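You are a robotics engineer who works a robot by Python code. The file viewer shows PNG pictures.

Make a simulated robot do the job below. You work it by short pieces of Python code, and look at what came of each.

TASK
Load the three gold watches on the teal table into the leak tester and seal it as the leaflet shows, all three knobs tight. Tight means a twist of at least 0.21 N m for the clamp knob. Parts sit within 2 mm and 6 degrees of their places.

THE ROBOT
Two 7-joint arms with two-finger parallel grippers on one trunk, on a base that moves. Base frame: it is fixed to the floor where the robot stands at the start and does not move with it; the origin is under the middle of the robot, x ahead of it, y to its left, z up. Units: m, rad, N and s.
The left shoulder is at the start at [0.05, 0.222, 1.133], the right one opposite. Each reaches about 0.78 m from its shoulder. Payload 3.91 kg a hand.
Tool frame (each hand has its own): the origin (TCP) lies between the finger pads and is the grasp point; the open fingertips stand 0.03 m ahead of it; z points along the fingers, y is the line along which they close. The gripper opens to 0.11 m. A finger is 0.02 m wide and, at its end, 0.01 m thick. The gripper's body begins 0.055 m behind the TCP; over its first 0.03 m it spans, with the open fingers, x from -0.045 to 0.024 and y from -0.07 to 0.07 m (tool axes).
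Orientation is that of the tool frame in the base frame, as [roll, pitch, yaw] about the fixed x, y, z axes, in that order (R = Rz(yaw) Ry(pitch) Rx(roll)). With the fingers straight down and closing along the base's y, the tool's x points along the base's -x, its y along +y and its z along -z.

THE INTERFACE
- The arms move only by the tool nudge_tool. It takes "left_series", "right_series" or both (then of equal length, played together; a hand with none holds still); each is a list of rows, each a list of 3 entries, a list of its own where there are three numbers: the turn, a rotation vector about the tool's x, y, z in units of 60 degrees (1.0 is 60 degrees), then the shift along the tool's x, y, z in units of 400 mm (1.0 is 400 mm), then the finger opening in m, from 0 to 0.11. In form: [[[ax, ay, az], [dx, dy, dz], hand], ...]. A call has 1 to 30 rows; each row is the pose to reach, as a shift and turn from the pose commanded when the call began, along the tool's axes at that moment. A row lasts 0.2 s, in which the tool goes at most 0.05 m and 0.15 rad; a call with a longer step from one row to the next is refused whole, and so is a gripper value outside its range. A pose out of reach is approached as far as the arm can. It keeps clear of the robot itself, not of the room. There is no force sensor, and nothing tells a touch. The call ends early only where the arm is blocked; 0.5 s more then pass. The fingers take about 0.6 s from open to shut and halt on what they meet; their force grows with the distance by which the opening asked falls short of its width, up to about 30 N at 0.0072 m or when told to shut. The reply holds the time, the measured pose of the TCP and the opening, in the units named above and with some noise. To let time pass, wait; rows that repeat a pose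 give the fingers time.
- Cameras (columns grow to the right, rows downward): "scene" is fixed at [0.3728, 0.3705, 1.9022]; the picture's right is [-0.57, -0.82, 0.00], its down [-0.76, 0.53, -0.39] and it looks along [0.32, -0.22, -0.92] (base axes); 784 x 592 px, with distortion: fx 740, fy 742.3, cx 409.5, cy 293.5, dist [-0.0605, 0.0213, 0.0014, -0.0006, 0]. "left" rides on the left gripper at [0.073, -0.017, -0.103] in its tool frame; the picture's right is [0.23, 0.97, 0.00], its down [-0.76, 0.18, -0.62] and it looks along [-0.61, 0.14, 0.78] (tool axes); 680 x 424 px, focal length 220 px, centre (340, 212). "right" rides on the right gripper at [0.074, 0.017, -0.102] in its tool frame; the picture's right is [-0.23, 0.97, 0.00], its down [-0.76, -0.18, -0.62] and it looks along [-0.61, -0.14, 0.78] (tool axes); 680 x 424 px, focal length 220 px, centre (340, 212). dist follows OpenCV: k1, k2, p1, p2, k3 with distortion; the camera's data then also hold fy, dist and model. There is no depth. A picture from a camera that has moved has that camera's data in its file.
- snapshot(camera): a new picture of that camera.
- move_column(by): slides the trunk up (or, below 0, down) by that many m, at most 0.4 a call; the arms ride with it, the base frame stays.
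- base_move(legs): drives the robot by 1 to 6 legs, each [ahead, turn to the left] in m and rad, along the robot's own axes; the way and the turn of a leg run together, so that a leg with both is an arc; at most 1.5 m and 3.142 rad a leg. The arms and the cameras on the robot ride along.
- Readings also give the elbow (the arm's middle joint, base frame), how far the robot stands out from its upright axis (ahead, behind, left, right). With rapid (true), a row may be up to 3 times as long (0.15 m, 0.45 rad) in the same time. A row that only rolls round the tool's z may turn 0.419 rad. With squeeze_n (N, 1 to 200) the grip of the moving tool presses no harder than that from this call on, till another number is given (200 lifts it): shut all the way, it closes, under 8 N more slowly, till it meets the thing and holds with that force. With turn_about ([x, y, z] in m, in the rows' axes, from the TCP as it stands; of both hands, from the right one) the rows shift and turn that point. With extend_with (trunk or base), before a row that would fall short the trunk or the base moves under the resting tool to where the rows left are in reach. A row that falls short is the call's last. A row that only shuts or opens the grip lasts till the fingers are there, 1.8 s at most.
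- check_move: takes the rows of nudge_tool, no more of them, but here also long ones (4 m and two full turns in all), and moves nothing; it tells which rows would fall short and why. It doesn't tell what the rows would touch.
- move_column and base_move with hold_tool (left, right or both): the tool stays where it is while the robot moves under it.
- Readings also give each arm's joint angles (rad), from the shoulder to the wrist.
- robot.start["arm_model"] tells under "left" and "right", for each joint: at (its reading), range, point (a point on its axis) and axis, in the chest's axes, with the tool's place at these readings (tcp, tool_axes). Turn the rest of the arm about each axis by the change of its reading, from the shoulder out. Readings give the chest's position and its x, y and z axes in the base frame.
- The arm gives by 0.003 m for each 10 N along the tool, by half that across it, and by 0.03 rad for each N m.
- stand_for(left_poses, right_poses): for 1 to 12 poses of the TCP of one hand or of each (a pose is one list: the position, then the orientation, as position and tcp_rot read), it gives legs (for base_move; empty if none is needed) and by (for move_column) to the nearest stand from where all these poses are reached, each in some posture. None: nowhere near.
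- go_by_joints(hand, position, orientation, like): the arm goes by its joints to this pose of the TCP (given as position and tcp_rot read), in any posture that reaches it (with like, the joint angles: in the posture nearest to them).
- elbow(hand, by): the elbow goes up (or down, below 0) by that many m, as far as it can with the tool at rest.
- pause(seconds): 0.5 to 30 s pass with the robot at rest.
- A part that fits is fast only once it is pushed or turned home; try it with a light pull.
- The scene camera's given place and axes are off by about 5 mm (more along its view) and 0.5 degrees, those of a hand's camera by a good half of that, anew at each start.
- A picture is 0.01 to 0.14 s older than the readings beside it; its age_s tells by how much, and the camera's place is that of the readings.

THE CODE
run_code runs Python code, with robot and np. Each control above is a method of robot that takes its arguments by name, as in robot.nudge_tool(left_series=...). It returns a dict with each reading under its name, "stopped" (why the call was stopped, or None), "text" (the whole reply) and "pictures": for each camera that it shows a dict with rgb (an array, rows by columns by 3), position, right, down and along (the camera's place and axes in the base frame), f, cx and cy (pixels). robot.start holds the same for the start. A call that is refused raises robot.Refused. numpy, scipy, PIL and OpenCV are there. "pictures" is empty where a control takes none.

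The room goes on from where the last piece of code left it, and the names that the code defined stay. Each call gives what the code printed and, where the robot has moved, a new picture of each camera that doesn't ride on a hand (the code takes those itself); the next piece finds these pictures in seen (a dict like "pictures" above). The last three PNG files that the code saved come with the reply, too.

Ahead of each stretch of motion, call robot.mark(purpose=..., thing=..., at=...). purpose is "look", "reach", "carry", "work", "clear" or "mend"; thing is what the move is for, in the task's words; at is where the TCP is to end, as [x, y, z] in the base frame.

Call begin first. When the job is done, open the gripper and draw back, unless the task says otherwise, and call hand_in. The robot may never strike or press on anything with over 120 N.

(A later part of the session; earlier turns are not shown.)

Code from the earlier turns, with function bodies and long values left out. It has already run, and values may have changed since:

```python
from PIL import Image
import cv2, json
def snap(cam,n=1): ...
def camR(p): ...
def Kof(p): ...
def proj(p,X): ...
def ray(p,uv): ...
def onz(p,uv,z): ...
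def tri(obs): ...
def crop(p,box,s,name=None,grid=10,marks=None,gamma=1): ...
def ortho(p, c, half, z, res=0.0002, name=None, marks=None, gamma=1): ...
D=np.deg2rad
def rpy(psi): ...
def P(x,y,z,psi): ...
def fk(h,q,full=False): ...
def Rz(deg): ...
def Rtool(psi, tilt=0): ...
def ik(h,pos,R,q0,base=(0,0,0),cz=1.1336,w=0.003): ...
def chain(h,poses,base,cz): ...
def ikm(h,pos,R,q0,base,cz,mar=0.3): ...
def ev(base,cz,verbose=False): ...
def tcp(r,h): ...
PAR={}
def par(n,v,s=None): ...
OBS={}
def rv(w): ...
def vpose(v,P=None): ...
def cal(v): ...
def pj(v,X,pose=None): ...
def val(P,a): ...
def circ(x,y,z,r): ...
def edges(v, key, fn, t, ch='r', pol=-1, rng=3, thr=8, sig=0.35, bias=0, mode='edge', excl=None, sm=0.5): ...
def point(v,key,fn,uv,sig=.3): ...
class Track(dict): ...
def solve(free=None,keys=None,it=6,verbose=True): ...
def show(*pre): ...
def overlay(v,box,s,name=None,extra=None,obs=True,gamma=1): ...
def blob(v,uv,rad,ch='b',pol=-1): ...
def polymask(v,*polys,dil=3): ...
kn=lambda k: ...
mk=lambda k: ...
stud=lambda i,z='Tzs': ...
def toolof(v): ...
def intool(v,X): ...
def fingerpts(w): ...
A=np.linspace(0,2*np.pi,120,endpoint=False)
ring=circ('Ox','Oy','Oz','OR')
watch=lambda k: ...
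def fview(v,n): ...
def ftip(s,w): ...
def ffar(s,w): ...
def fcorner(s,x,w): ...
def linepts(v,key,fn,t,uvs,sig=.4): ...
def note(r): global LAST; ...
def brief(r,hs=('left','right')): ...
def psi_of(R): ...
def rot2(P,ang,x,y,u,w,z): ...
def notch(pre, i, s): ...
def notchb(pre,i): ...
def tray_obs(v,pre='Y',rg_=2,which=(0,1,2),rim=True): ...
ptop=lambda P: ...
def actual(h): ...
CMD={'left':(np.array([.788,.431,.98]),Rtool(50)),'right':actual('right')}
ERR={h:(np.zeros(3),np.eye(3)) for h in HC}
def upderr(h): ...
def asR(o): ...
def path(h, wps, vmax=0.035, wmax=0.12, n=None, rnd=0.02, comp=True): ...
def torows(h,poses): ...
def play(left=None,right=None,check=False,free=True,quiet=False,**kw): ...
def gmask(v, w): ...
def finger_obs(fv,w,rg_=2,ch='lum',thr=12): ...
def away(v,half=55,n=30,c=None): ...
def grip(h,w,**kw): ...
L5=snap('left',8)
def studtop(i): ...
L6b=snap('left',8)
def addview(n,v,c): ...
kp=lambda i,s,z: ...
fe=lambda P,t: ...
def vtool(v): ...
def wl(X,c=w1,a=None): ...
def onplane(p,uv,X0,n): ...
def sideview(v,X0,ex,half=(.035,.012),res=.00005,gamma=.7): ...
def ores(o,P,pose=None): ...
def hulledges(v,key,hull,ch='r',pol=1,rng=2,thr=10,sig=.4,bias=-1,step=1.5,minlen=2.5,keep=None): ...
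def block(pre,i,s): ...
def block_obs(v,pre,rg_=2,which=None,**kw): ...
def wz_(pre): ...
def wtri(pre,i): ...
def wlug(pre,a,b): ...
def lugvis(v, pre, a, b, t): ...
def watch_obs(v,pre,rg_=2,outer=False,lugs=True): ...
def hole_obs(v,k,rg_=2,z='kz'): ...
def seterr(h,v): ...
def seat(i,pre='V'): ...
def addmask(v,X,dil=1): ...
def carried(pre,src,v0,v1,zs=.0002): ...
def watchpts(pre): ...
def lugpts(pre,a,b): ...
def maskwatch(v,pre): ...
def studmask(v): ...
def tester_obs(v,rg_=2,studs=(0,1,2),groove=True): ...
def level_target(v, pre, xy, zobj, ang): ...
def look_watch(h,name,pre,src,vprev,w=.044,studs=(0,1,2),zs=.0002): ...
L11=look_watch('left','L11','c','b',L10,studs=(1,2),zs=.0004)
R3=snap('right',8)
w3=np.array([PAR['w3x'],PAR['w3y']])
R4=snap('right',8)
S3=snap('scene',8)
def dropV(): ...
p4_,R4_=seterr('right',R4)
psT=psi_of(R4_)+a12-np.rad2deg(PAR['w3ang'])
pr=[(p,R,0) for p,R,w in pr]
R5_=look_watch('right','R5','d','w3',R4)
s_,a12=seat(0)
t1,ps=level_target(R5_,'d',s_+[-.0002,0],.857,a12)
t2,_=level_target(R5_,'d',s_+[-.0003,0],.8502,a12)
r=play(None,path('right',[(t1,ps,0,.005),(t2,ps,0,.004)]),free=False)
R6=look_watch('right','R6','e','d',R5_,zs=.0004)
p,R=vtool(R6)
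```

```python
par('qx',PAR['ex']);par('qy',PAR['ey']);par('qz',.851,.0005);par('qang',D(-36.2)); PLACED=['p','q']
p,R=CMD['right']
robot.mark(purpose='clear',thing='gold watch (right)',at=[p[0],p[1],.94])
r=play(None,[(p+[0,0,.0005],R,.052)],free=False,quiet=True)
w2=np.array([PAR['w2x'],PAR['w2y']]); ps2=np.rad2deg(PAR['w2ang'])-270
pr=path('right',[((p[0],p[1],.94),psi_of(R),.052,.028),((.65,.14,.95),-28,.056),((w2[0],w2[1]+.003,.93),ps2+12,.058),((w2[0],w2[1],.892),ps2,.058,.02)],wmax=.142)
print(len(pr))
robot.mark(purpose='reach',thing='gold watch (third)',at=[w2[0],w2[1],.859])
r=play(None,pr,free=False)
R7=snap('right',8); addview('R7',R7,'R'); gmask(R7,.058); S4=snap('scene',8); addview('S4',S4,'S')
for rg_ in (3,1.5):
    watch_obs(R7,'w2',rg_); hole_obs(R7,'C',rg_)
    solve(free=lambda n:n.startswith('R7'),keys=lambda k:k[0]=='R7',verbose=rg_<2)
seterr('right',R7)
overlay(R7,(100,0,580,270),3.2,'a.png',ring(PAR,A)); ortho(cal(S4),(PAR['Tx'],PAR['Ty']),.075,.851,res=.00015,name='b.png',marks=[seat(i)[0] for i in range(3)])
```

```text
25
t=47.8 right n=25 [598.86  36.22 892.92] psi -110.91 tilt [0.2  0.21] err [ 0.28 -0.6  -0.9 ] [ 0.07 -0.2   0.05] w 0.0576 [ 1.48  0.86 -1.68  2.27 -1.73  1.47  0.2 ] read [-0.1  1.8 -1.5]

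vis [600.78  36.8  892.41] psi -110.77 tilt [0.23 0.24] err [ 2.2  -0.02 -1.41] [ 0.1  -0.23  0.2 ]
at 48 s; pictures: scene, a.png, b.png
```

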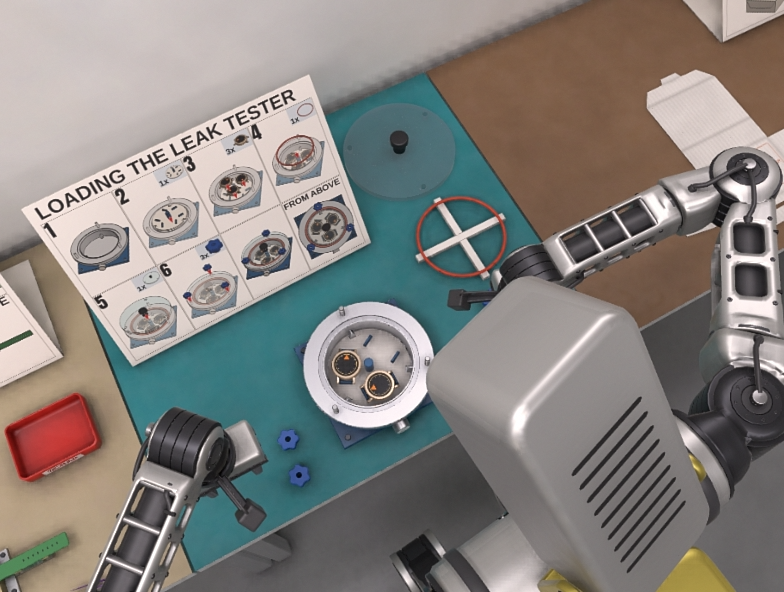

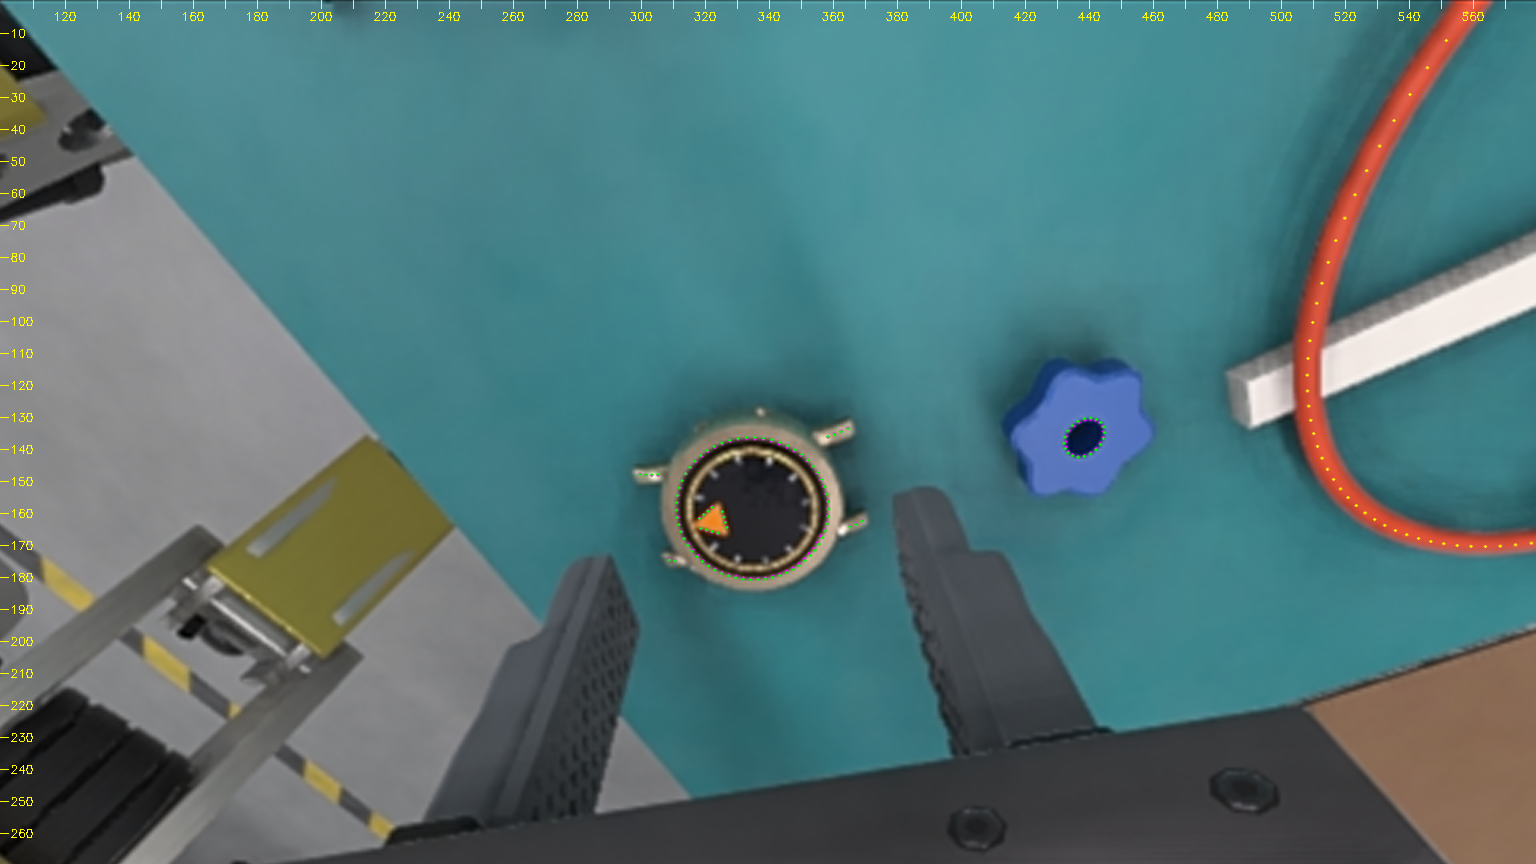

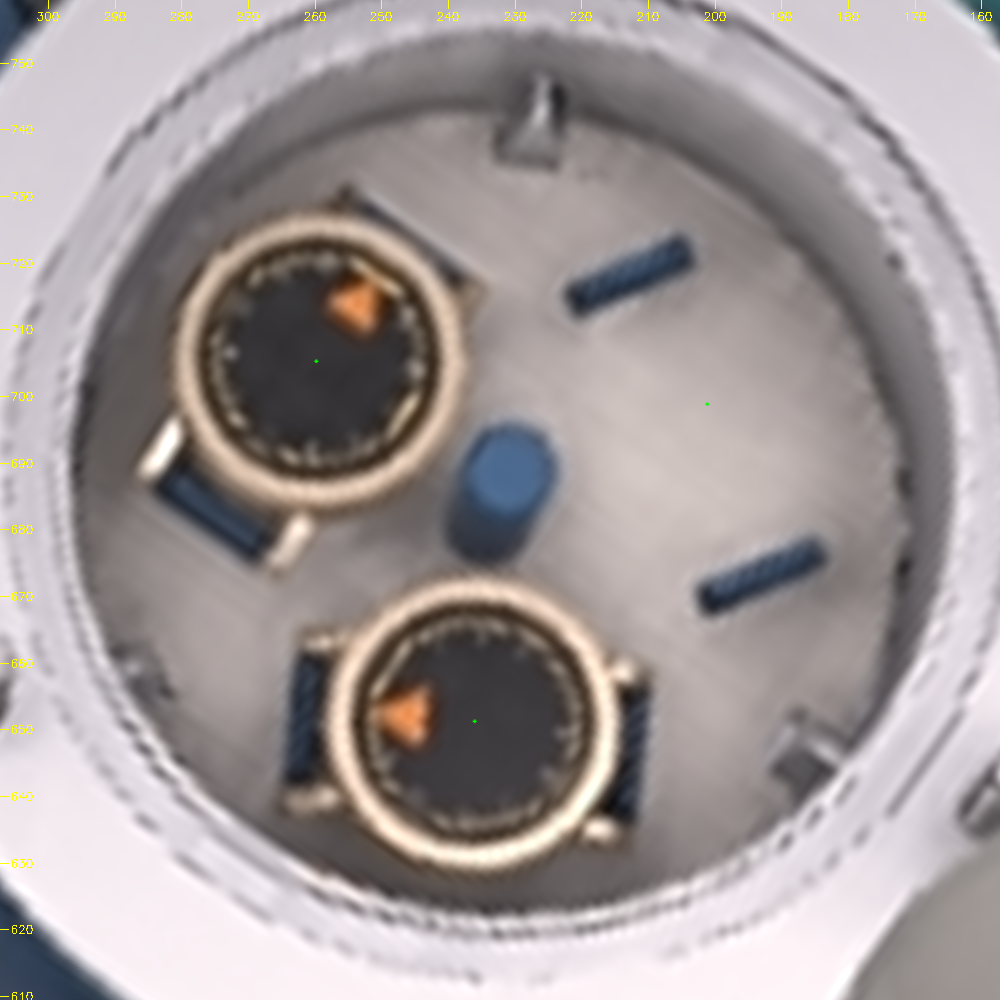

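```python
par('Or',.0025)
def ring_sil(pre,s,v):
    # silhouette of the tube (s=+1 outer, -1 inner side) as seen from view v
    def f(P,t):
        C=ringc(pre)(P,t); T=ringc(pre)(P,t+1e-3)-C; n=np.cross(T,vpose(v,P)[0]-C); n/=np.linalg.norm(n,axis=1,keepdims=True); return C+s*P['Or']*n
    return f
def ringc(pre):
    return lambda P,t: np.c_[P[pre+'x']+P['OR']*np.cos(t),P[pre+'y']+P['OR']*np.sin(t),P[pre+'z']+P['OR']*(P.get(pre+'sx',0)*np.cos(t)+P.get(pre+'sy',0)*np.sin(t))]
def ring_obs(v,pre,rg_=2,t=None):
    return [edges(v,pre+'s%d'%s,ring_sil(pre,s,v),A if t is None else t,'red',-s,rg_,8,sig=.4) for s in(-1,1)]
for rg_ in (2.5,1.5):
    print(ring_obs(R7,'O',rg_),ring_obs(R3,'O',rg_),ring_obs(L5,'O',rg_))
    solve(verbose=0,it=2)
show('Rt','Rr','O','w2','wz','kC','kz','R7','f')
seterr('right',R7)
w2=np.array([PAR['w2x'],PAR['w2y']]); ps2=np.rad2deg(PAR['w2ang'])-270
r=play(None,path('right',[((w2[0],w2[1],PAR['wz']+.0248),ps2,.054,.013)]),free=False)
R8=snap('right',8); addview('R8',R8,'R'); gmask(R8,.054)
for rg_ in (3,1.5):
    watch_obs(R8,'w2',rg_); hole_obs(R8,'C',rg_); ring_obs(R8,'O',rg_)
    solve(free=lambda n:n.startswith('R8'),keys=lambda k:k[0]=='R8',verbose=rg_<2)
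p8,R8_=seterr('right',R8)
overlay(R8,(230,60,680,250),3.5,'a.png')
```

```text
[59, 56] [17, 18] [75, 76]
[58, 56] [17, 18] [75, 76]
Rt0=2.00(0.14) Rr0=-0.01°(0.05) Rt1=0.73(0.23) Rr1=0.22°(0.05) Rt2=2.60(0.24) Rr2=-0.26°(0.04) kCx=670.97(0.29) kCy=12.23(0.29) kz=837.19(0.28) Ox=787.92(0.38) Oy=-15.47(0.33) Oz=830.60(0.29) OR=71.27(0.11) w2x=598.38(0.26) w2y=37.16(0.25) wz=833.86(0.18) fz=30.24(0.29) fhw=9.50(0.10) foff=0.43(0.07) fsl=5.11(2.32) w2ang=159.05°(0.13) R7_t0=0.98(0.32) R7_r0=0.04°(0.08) R7_t1=-1.13(0.33) R7_r1=-0.04°(0.07) R7_t2=-0.55(0.32) R7_r2=0.01°(0.06) Or=2.41(0.03)
vis [600.33  36.81 892.6 ] psi -110.95 tilt [0.2  0.26] err [ 1.75 -0.01 -1.22] [ 0.12 -0.2   0.02]
t=49.2 right n=5 [597.65  37.45 857.97] psi -110.85 tilt [-0.13 -0.25] err [ 1.02  0.28 -1.91] [-0.13 -0.07  0.12] w 0.0547 [ 1.44  0.84 -1.76  2.24 -1.82  1.41  0.21] read [ 0.7  0.4 -2. ]
R8/w2t0:0.30 R8/w2l11:0.50
vis [598.2   37.74 858.52] psi -110.80 tilt [-0.24 -0.25] err [ 1.57  0.57 -1.35] [-0.13  0.04  0.17]
at 49 s; pictures: scene, a.png
```

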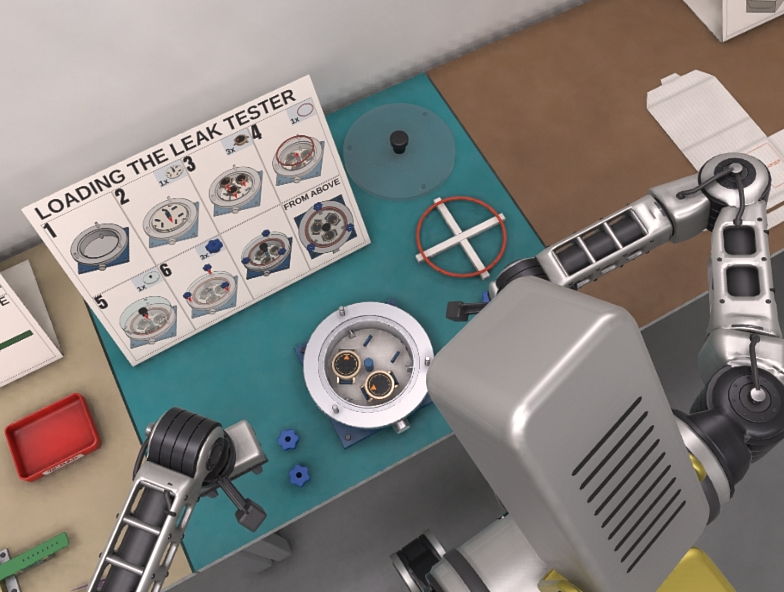

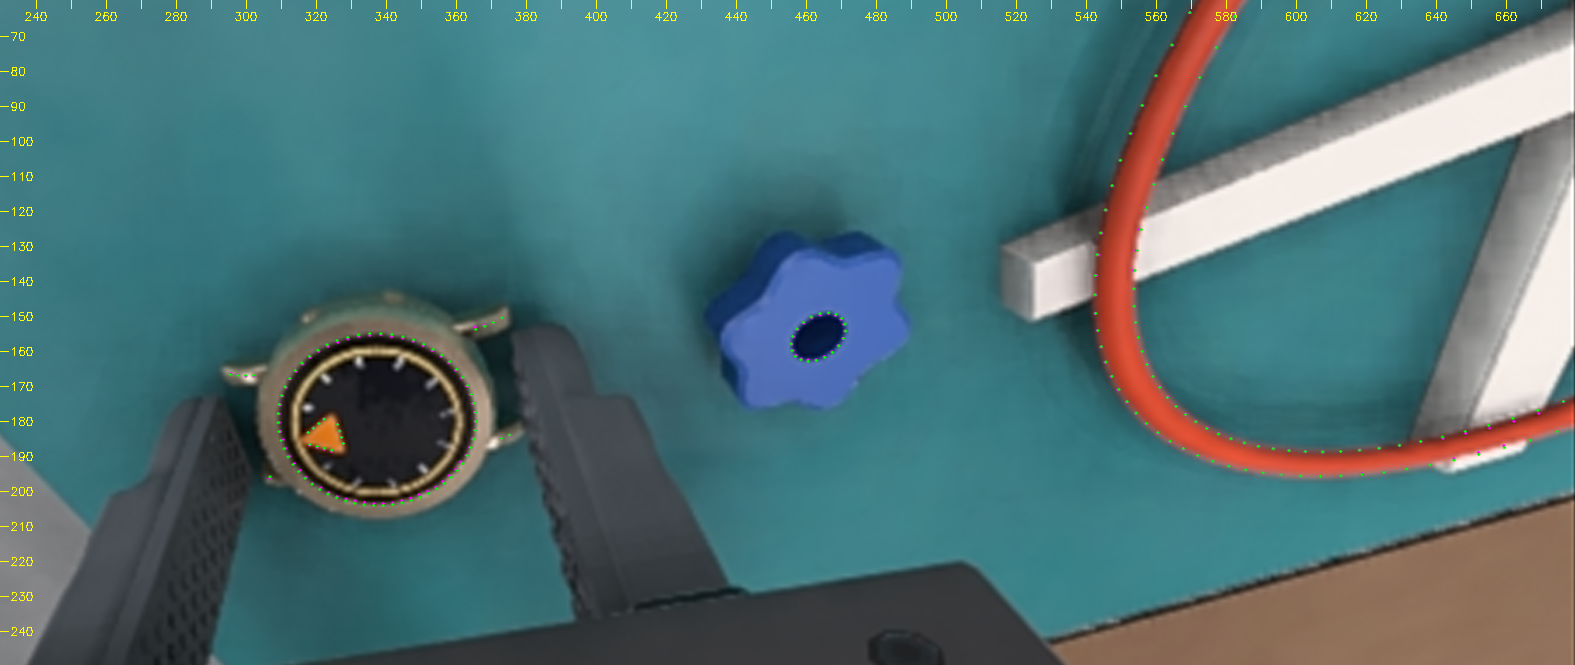

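```python
r=grip('right',0)
assert .04<r['right_gripper_width']<.047
s_,a12=seat(2); psT=psi_of(R8_)+((a12-np.rad2deg(PAR['w2ang'])+180)%360-180); print(s_,a12,psT)
ERR['right']=(np.array([.0008,.0002,-.0013]),np.eye(3))
pr=path('right',[((w2[0]+.003,w2[1]+.005,.945),psi_of(R8_)+4,0),((s_[0]-.002,s_[1]-.004,.952),psT,0),((s_[0],s_[1],.889),psT,0,.02)])
pr=[(p,R,0) for p,R,w in pr]
robot.mark(purpose='carry',thing='gold watch (third)',at=[s_[0],s_[1],.876])
r=play(None,pr,free=False)
dropV()
R9=look_watch('right','R9','g','w2',R8); seterr('right',R9); print(seat(2))
overlay(R9,(170,10,500,260),4.6,'a.png',gamma=.8)
```

```text
t=50.1 right n=1 [597.77  37.25 857.86] psi -110.86 tilt [-0.11 -0.26] err [ 1.14  0.08 -2.01] [-0.13 -0.09  0.1 ] w 0.0439 [ 1.44  0.84 -1.76  2.24 -1.82  1.41  0.21] read [ 0.7  0.4 -2. ]
[0.69851135 0.20130728] 203.74408182754496 -66.10883696241304
t=53.4 right n=14 [699.14 200.51 887.94] psi -66.07 tilt [-0.14  0.25] err [ 1.43 -0.6  -2.36] [0.25 0.14 0.04] w 0.0439 [ 1.49  0.22 -1.66  1.59 -1.65  1.46 -0.62] read [-3.1  1.5 -0.6]
R9/gt0:0.52 R9/gt2:0.26 R9/gl1-1:0.49 R9/Vb21:0.35
watch [np.float64(698.07), np.float64(201.47), np.float64(863.26)] 200.67 tray [np.float64(684.8), np.float64(232.56)] -6.28
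vis [698.11 201.86 887.98] psi -66.04 tilt [-0.14  0.31] err [ 0.4   0.75 -2.32] [0.31 0.14 0.07]
(array([0.69850955, 0.20136335]), np.float64(203.71534126839464))
at 53 s; pictures: scene, a.png
```

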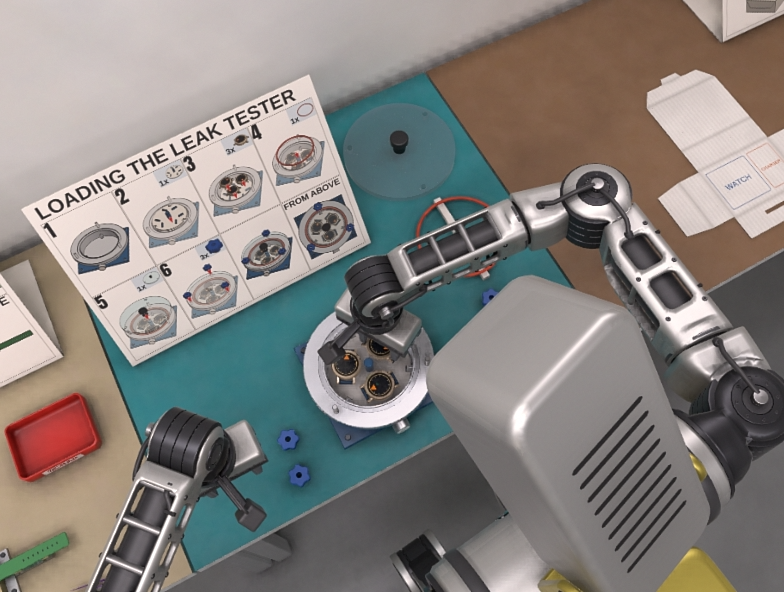

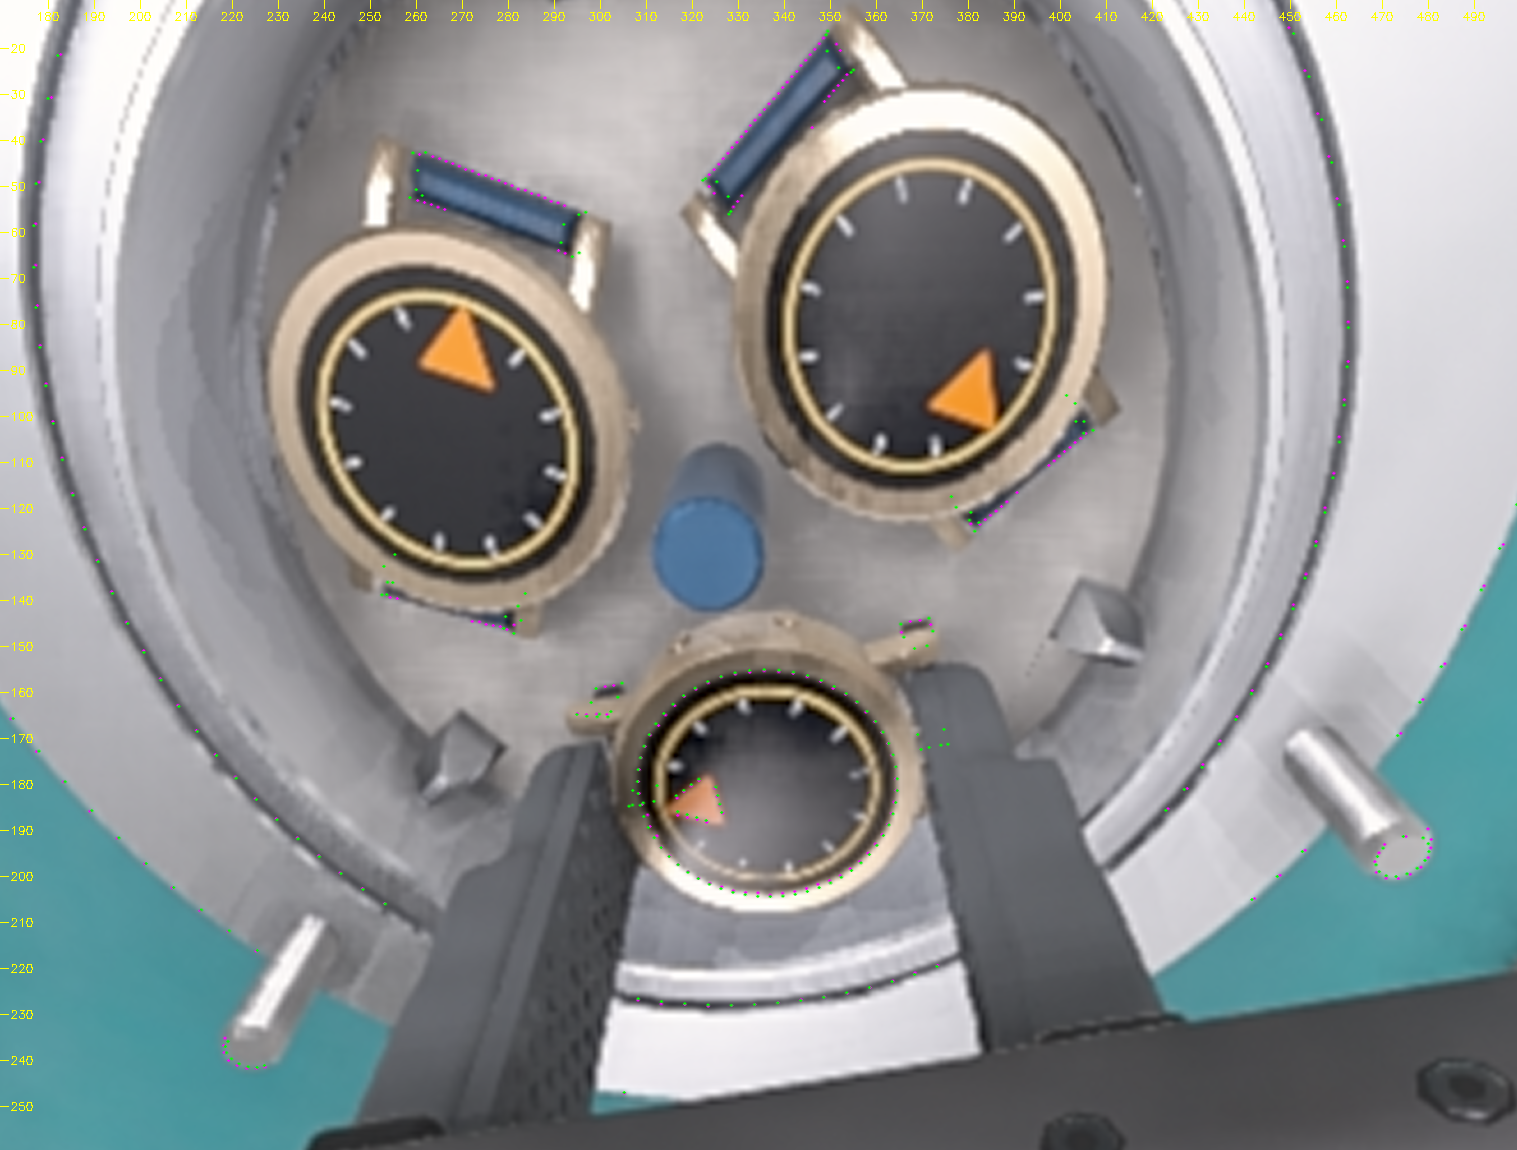

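```python
PAR['gang']=D(203.8)
s_,a12=seat(2)
t1,ps=level_target(R9,'g',s_,.857,a12); t2,_=level_target(R9,'g',s_,.8502,a12)
r=play(None,path('right',[(t1,ps,0,.005),(t2,ps,0,.004)]),free=False)
dropV()
R10=look_watch('right','R10','h','g',R9,zs=.0004); p,R=vtool(R10); print(p-CMD['right'][0]-ERR['right'][0],seat(2))
overlay(R10,(170,10,500,260),4.6,'a.png',gamma=.8)
```

```text
t=54.5 right n=5 [697.14 200.81 876.44] psi -66.10 tilt [ 0.22 -0.14] err [-0.96 -0.33 -0.79] [ 0.17 -0.08  0.1 ] w 0.0439 [ 1.48  0.21 -1.68  1.58 -1.67  1.45 -0.62] read [ 0.8  0.7 -1.5]
R10/st0:0.26 R10/st2:0.41
watch [np.float64(698.47), np.float64(201.45), np.float64(851.3)] 202.76 tray [np.float64(684.54), np.float64(232.63)] -6.56
[-1.52583350e-04 -2.39013224e-06  9.56074342e-04] (array([0.69809106, 0.20136167]), np.float64(203.43966692878354))
at 55 s; pictures: scene, a.png
```

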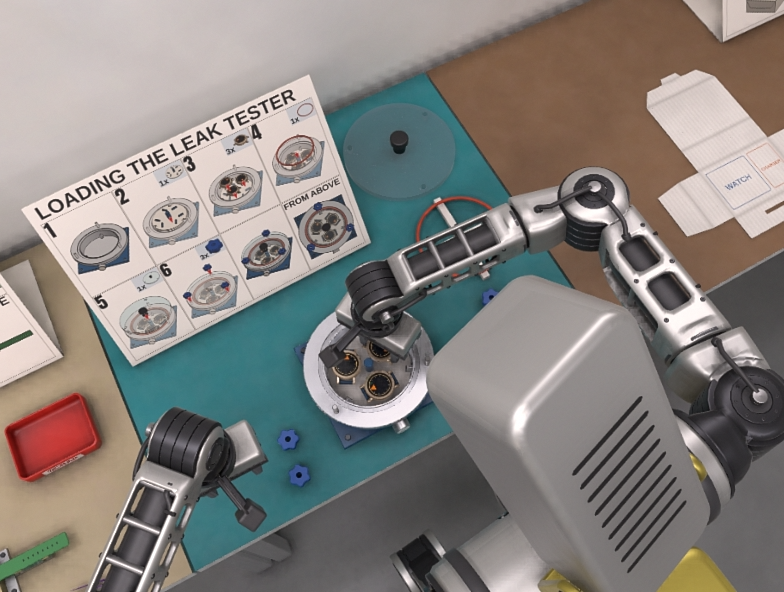

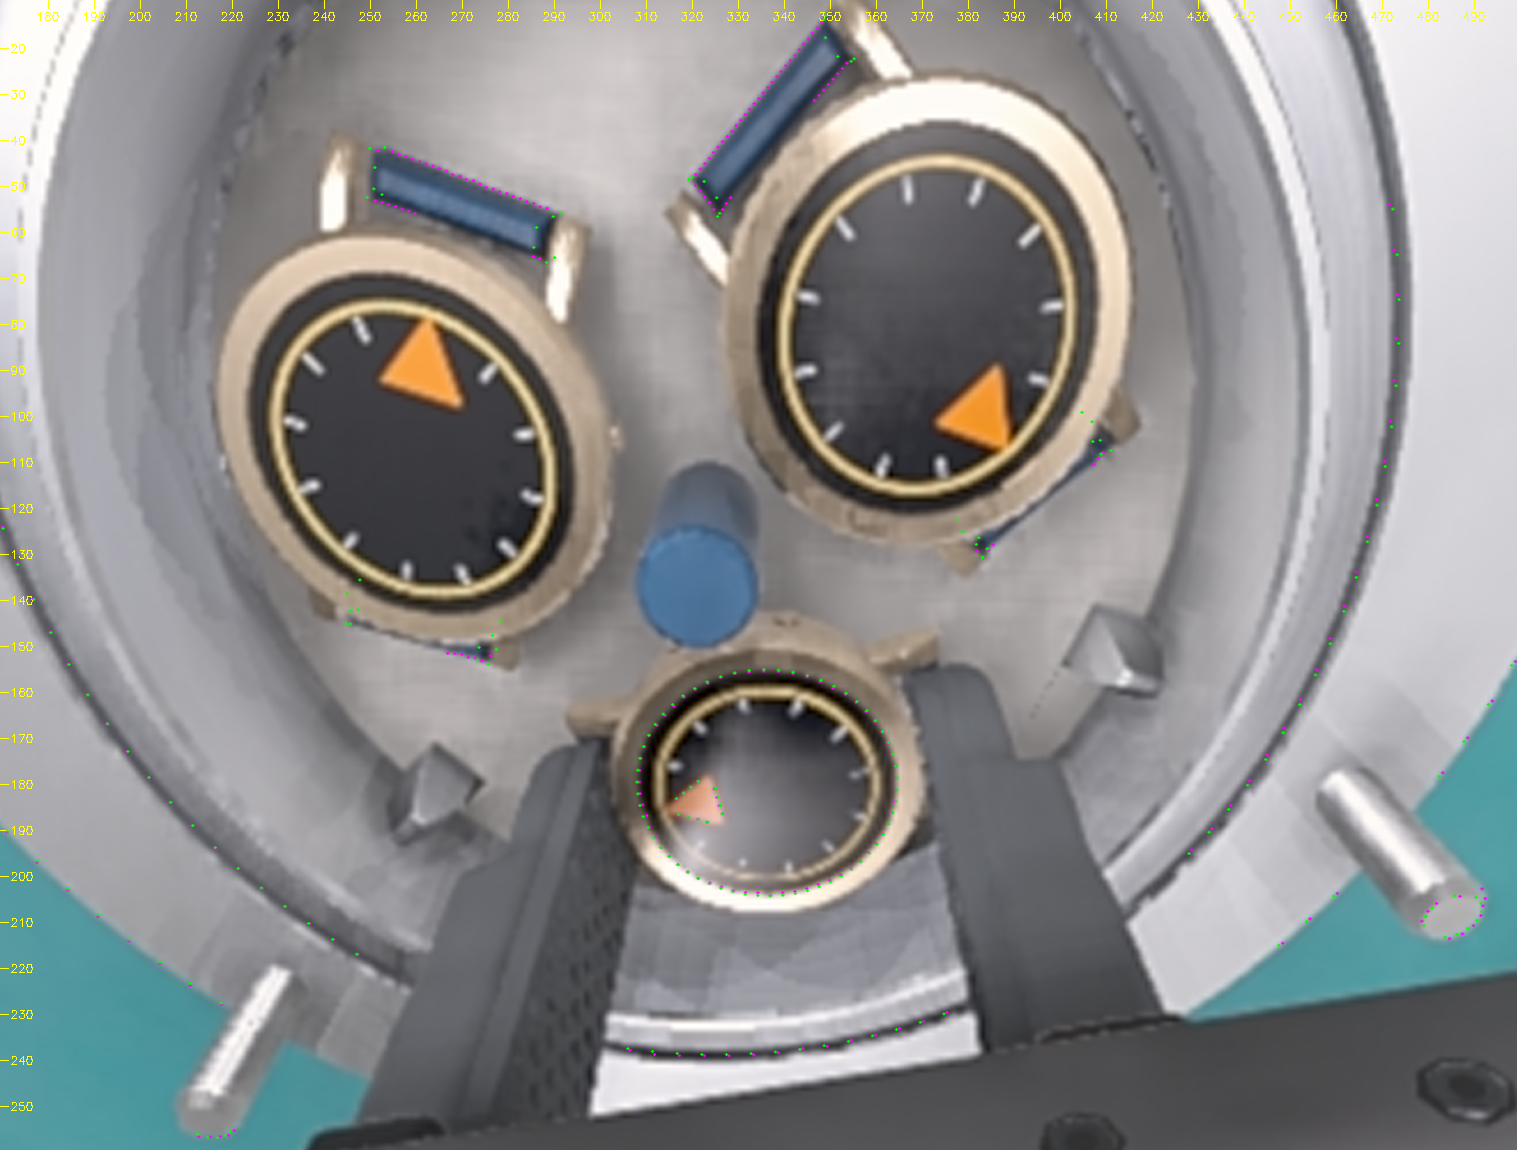

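```python
Tc=np.array([PAR['Tx'],PAR['Ty']])
def polar(v,z,r0=.060,r1=.080,res=.0001,gamma=1):
    rr=np.arange(r0,r1,res); aa=D(np.arange(-180,180,.25)); A_,R_=np.meshgrid(aa,rr)
    X=np.c_[Tc[0]+(R_*np.cos(A_)).ravel(),Tc[1]+(R_*np.sin(A_)).ravel(),np.full(A_.size,z)]; uv=pj(v,X).astype(np.float32)
    o=cv2.remap(v['rgbf'].astype(np.float32),uv[:,0].reshape(A_.shape),uv[:,1].reshape(A_.shape),cv2.INTER_CUBIC); o=(255*(np.clip(o,0,255)/255)**gamma).astype(np.uint8).copy()
    for r_ in np.arange(r0,r1,.002):
        V=int(round((r_-r0)/res)); cv2.putText(o,'%d'%round(r_*1000),(2,V+4),0,.35,(255,255,0),1)
        for U in range(40,o.shape[1],60): cv2.circle(o,(U,V),1,(255,0,0),-1)
    for a in range(-150,180,30): cv2.putText(o,str(a),((a+180)*4-10,10),0,.4,(255,255,0),1)
    c=vpose(v)[0]; print(v['name'],((c[:2]-Tc)*1000).round(),round((c[2]-z)*1000))
    return o
Image.fromarray(np.vstack([polar(v,PAR['Tz'],gamma=1.5) for v in (L6b,L11,R6,R10,R3)])).save('a.png')
```

```text
L6b [-70.  -6.] 111
L11 [-104.   -1.] 111
R6 [-36. -19.] 113
R10 [ 1. 42.] 112
R3 [-153. -245.] 175
at 55 s; pictures: a.png
```

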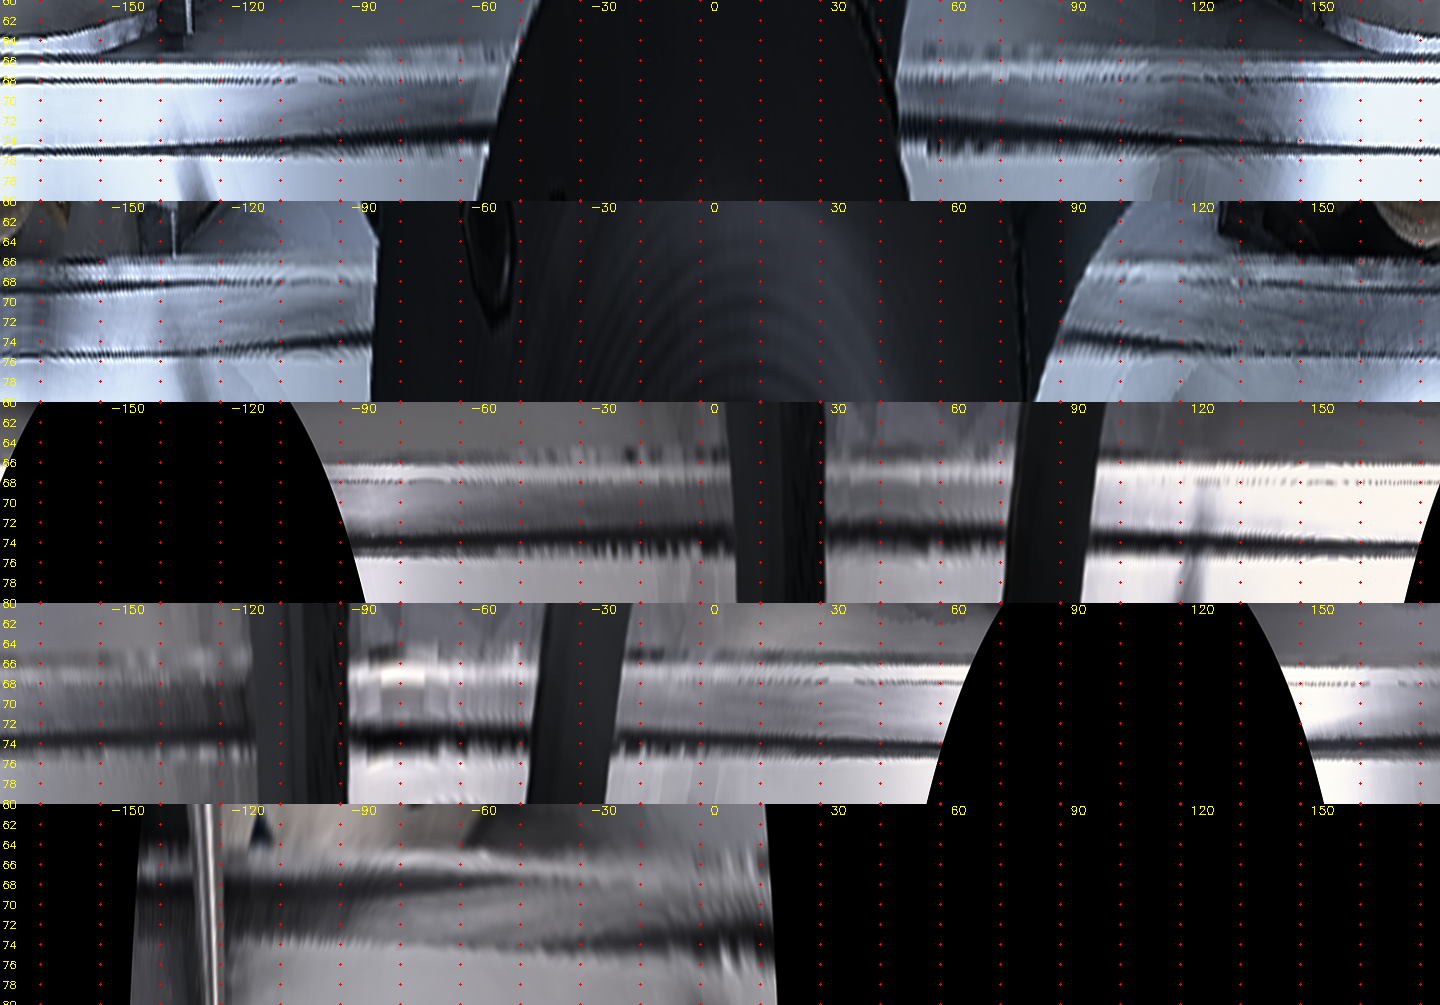

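```python
par('rx',PAR['hx']);par('ry',PAR['hy']);par('rz',.851,.0005);par('rang',D(203.7)); PLACED=['p','q','r']
p,R=CMD['right']
robot.mark(purpose='clear',thing='gold watch (third)',at=[p[0],p[1],.94])
r=play(None,[(p+[0,0,.0005],R,.052)],free=False,quiet=True)
TH=205.
def ringgrip(): return np.array([PAR['Ox']+PAR['OR']*np.cos(D(TH)),PAR['Oy']+PAR['OR']*np.sin(D(TH))])
g=ringgrip(); ERR['right']=(np.array([.0008,.0002,-.0015]),np.eye(3))
pr=path('right',[((p[0],p[1],.94),psi_of(R),.052,.028),((g[0],g[1]+.02,.94),TH-270,.026),((g[0],g[1],.885),TH-270,.024,.02)])
robot.mark(purpose='reach',thing='red sealing ring',at=[g[0],g[1],.8586])
r=play(None,pr,free=False)
R11=snap('right',8); addview('R11',R11,'R'); gmask(R11,.024); S5=snap('scene',8); addview('S5',S5,'S')
for rg_ in (3,1.5):
    print(ring_obs(R11,'O',rg_),hole_obs(R11,'C',rg_))
    solve(free=lambda n:n.startswith('R11'),keys=lambda k:k[0]=='R11',verbose=rg_<2)
seterr('right',R11)
overlay(R11,(130,0,610,270),3.2,'a.png'); ortho(cal(S5),(PAR['Tx'],PAR['Ty']),.075,.851,res=.00015,name='b.png',marks=[seat(i)[0] for i in range(3)])
```

```text
t=58.5 right n=14 [723.15 -45.62 884.34] psi -64.84 tilt [-0.18  0.16] err [ 0.62  0.17 -2.16] [0.16 0.18 0.16] w 0.0245 [ 1.48  0.9  -1.64  1.77 -1.65  1.44 -1.14] read [-1.3  1.5 -0.7]
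[100, 94] 20
[100, 94] 20

vis [723.36 -45.19 885.05] psi -65.04 tilt [-0.28  0.18] err [ 0.83  0.59 -1.45] [ 0.18  0.28 -0.04]
at 59 s; pictures: scene, a.png, b.png
```

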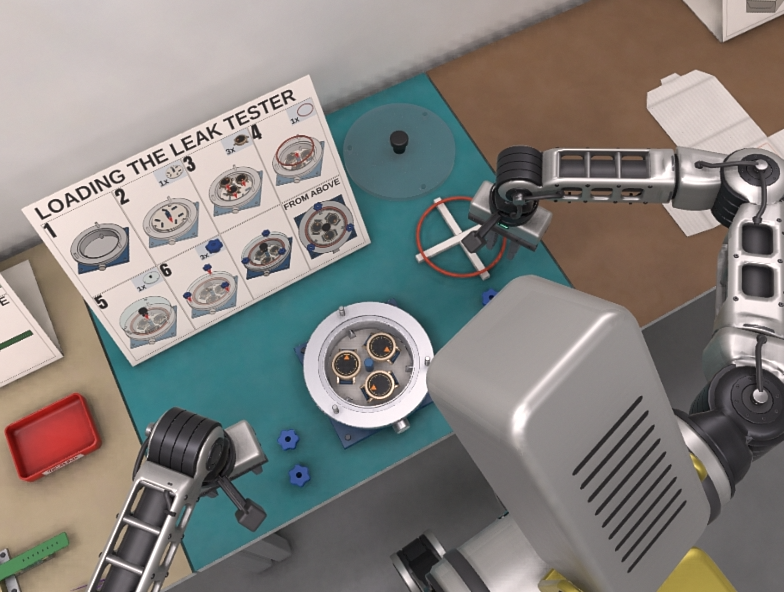

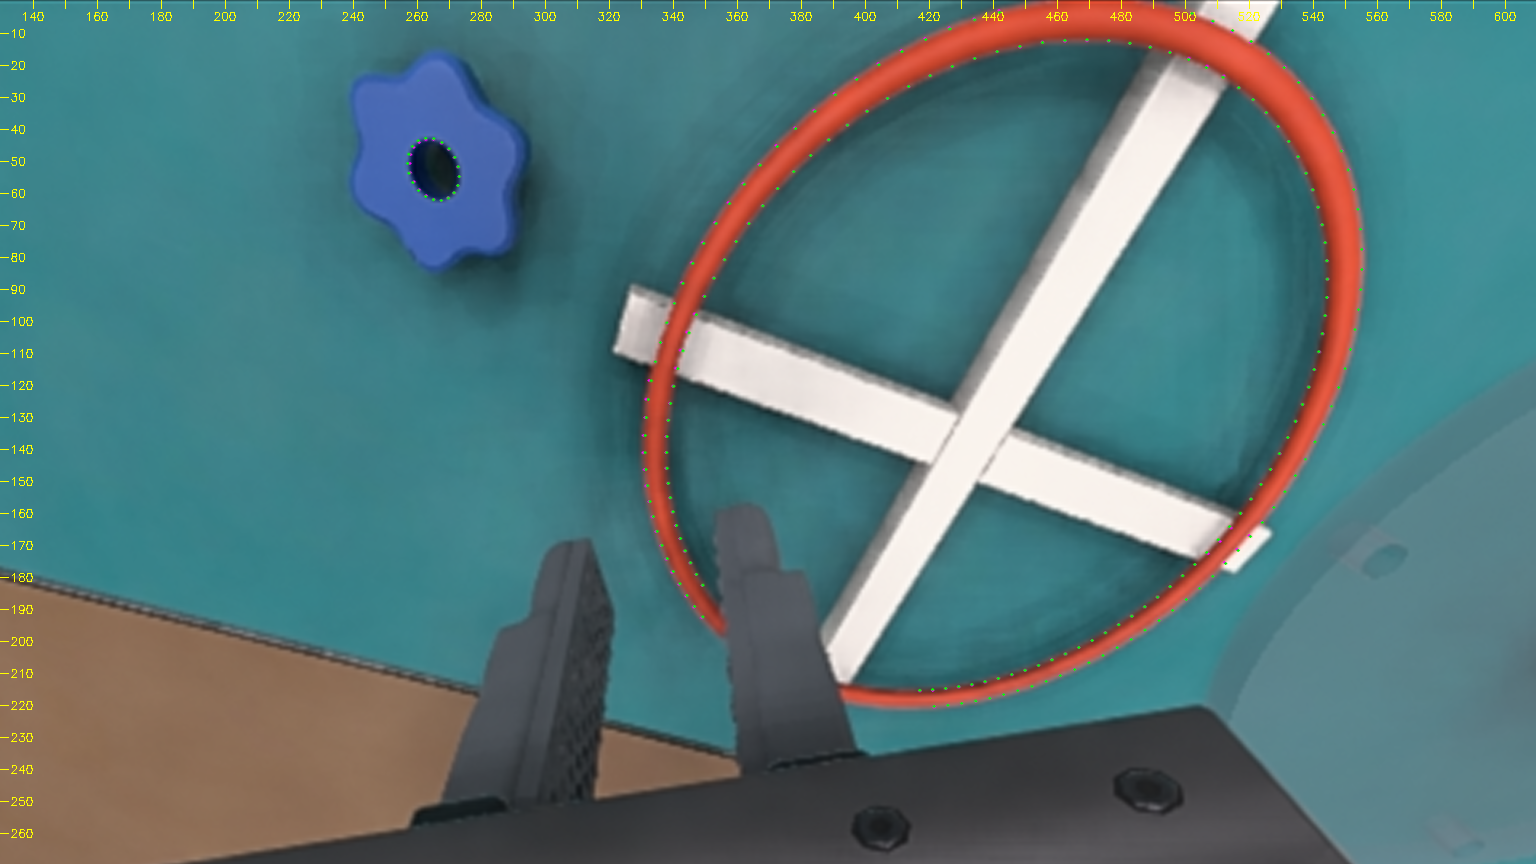

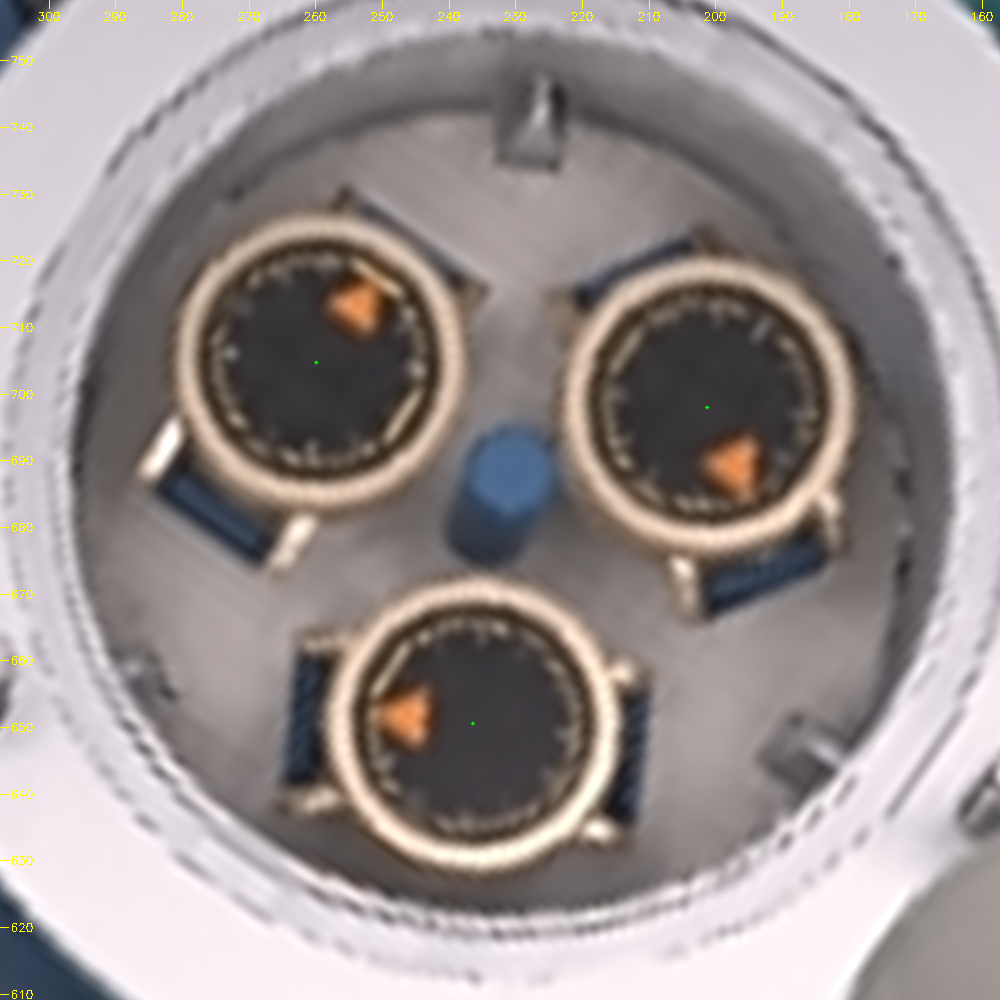

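```python
solve(verbose=0,it=2); show('O','R11','fz'); seterr('right',R11)
g=ringgrip()-.00035*np.array([np.cos(D(TH)),np.sin(D(TH))])
r=play(None,path('right',[((g[0],g[1],PAR['Oz']-.002+.030),TH-270,.018,.011)]),free=False)
R12=snap('right',8); addview('R12',R12,'R'); gmask(R12,.018)
for rg_ in (3,1.5):
    ring_obs(R12,'O',rg_);hole_obs(R12,'C',rg_)
    solve(free=lambda n:n.startswith('R12'),keys=lambda k:k[0]=='R12',verbose=rg_<2)
p12,R12_=seterr('right',R12); print(g)
overlay(R12,(200,0,680,270),3.2,'a.png')
```

```text
Ox=787.59(0.31) Oy=-15.44(0.29) Oz=830.92(0.23) OR=71.24(0.10) fz=30.32(0.28) Or=2.41(0.02) R11_t0=0.21(0.34) R11_r0=-0.02°(0.08) R11_t1=0.16(0.31) R11_r1=-0.03°(0.08) R11_t2=-0.58(0.28) R11_r2=0.01°(0.06)
vis [723.26 -45.39 884.92] psi -64.87 tilt [-0.19  0.14] err [ 0.73  0.4  -1.58] [0.14 0.19 0.13]
t=59.6 right n=4 [724.19 -47.73 858.02] psi -64.93 tilt [ 0.24 -0.11] err [ 1.58 -1.94 -2.49] [ 0.03 -0.05  0.2 ] w 0.0191 [ 1.43  0.89 -1.66  1.76 -1.7   1.39 -1.14] read [-1.8  2.1 -0.4]

vis [722.98 -45.8  858.58] psi -64.91 tilt [ 0.17 -0.08] err [ 0.37 -0.01 -1.92] [0.07 0.02 0.22]
[ 0.72333964 -0.04539388]
at 60 s; pictures: scene, a.png
```

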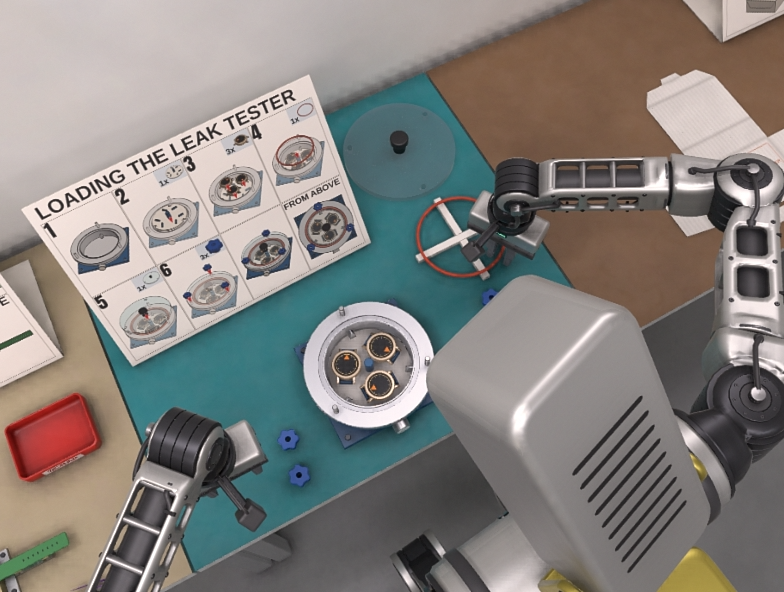

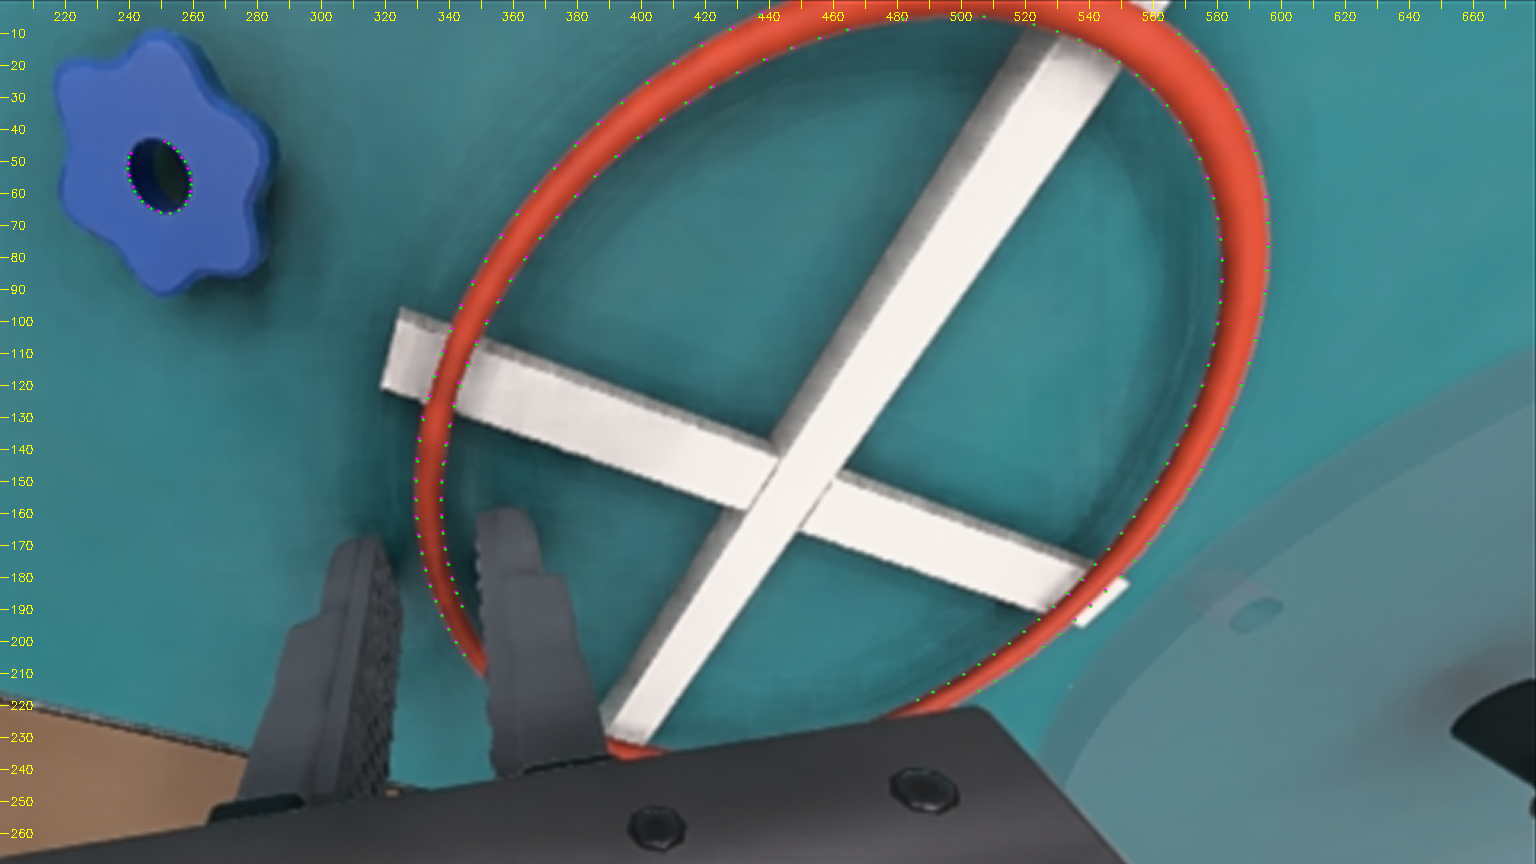

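```python
r=grip('right',0)
print(r['right_gripper_width'])
assert r['right_gripper_width']>.002
robot.mark(purpose='carry',thing='red sealing ring',at=[Tc[0]+.071*np.cos(D(TH)),Tc[1]+.071*np.sin(D(TH)),.8945])
r=play(None,path('right',[((g[0]-.003,g[1]+.008,.93),TH-270,0,.02)]),free=False)
R13=snap('right',8); addview('R13',R13,'R'); gmask(R13,.005)
def carried_ring(pre,src,v0,v1):
    p0,R0_=vtool(v0); p1,R1_=vtool(v1); X=R1_@(R0_.T@(np.array([PAR[src+c] for c in 'xyz'])-p0))+p1
    n=R1_@R0_.T@np.array([-PAR.get(src+'sx',0),-PAR.get(src+'sy',0),1])
    for c,x in zip('xyz',X): par(pre+c,x)
    par(pre+'sx',-n[0]/n[2]);par(pre+'sy',-n[1]/n[2]); return X
hole_obs(R13,'C',3); solve(free=lambda n:n.startswith('R13'),keys=lambda k:k[0]=='R13',verbose=0)
print(carried_ring('N','O',R12,R13))
overlay(R13,(200,0,680,270),3.2,'a.png',ringc('N')(PAR,A))
```

```text
t=60.2 right n=1 [724.19 -47.84 857.92] psi -64.92 tilt [ 0.24 -0.12] err [ 1.58 -2.04 -2.58] [ 0.03 -0.05  0.21] w 0.004 [ 1.43  0.89 -1.66  1.76 -1.7   1.39 -1.14] read [-1.8  2.1 -0.4]
0.004
t=61.8 right n=6 [720.8  -38.52 929.93] psi -64.89 tilt [ 0.16 -0.22] err [ 0.83 -1.13 -1.98] [-0.15 -0.14  0.33] w 0.004 [ 1.58  0.9  -1.62  1.81 -1.58  1.52 -1.11] read [-0.4  1.3 -0.4]
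[ 0.78545961 -0.00750065  0.90230619]
at 62 s; pictures: scene, a.png
```

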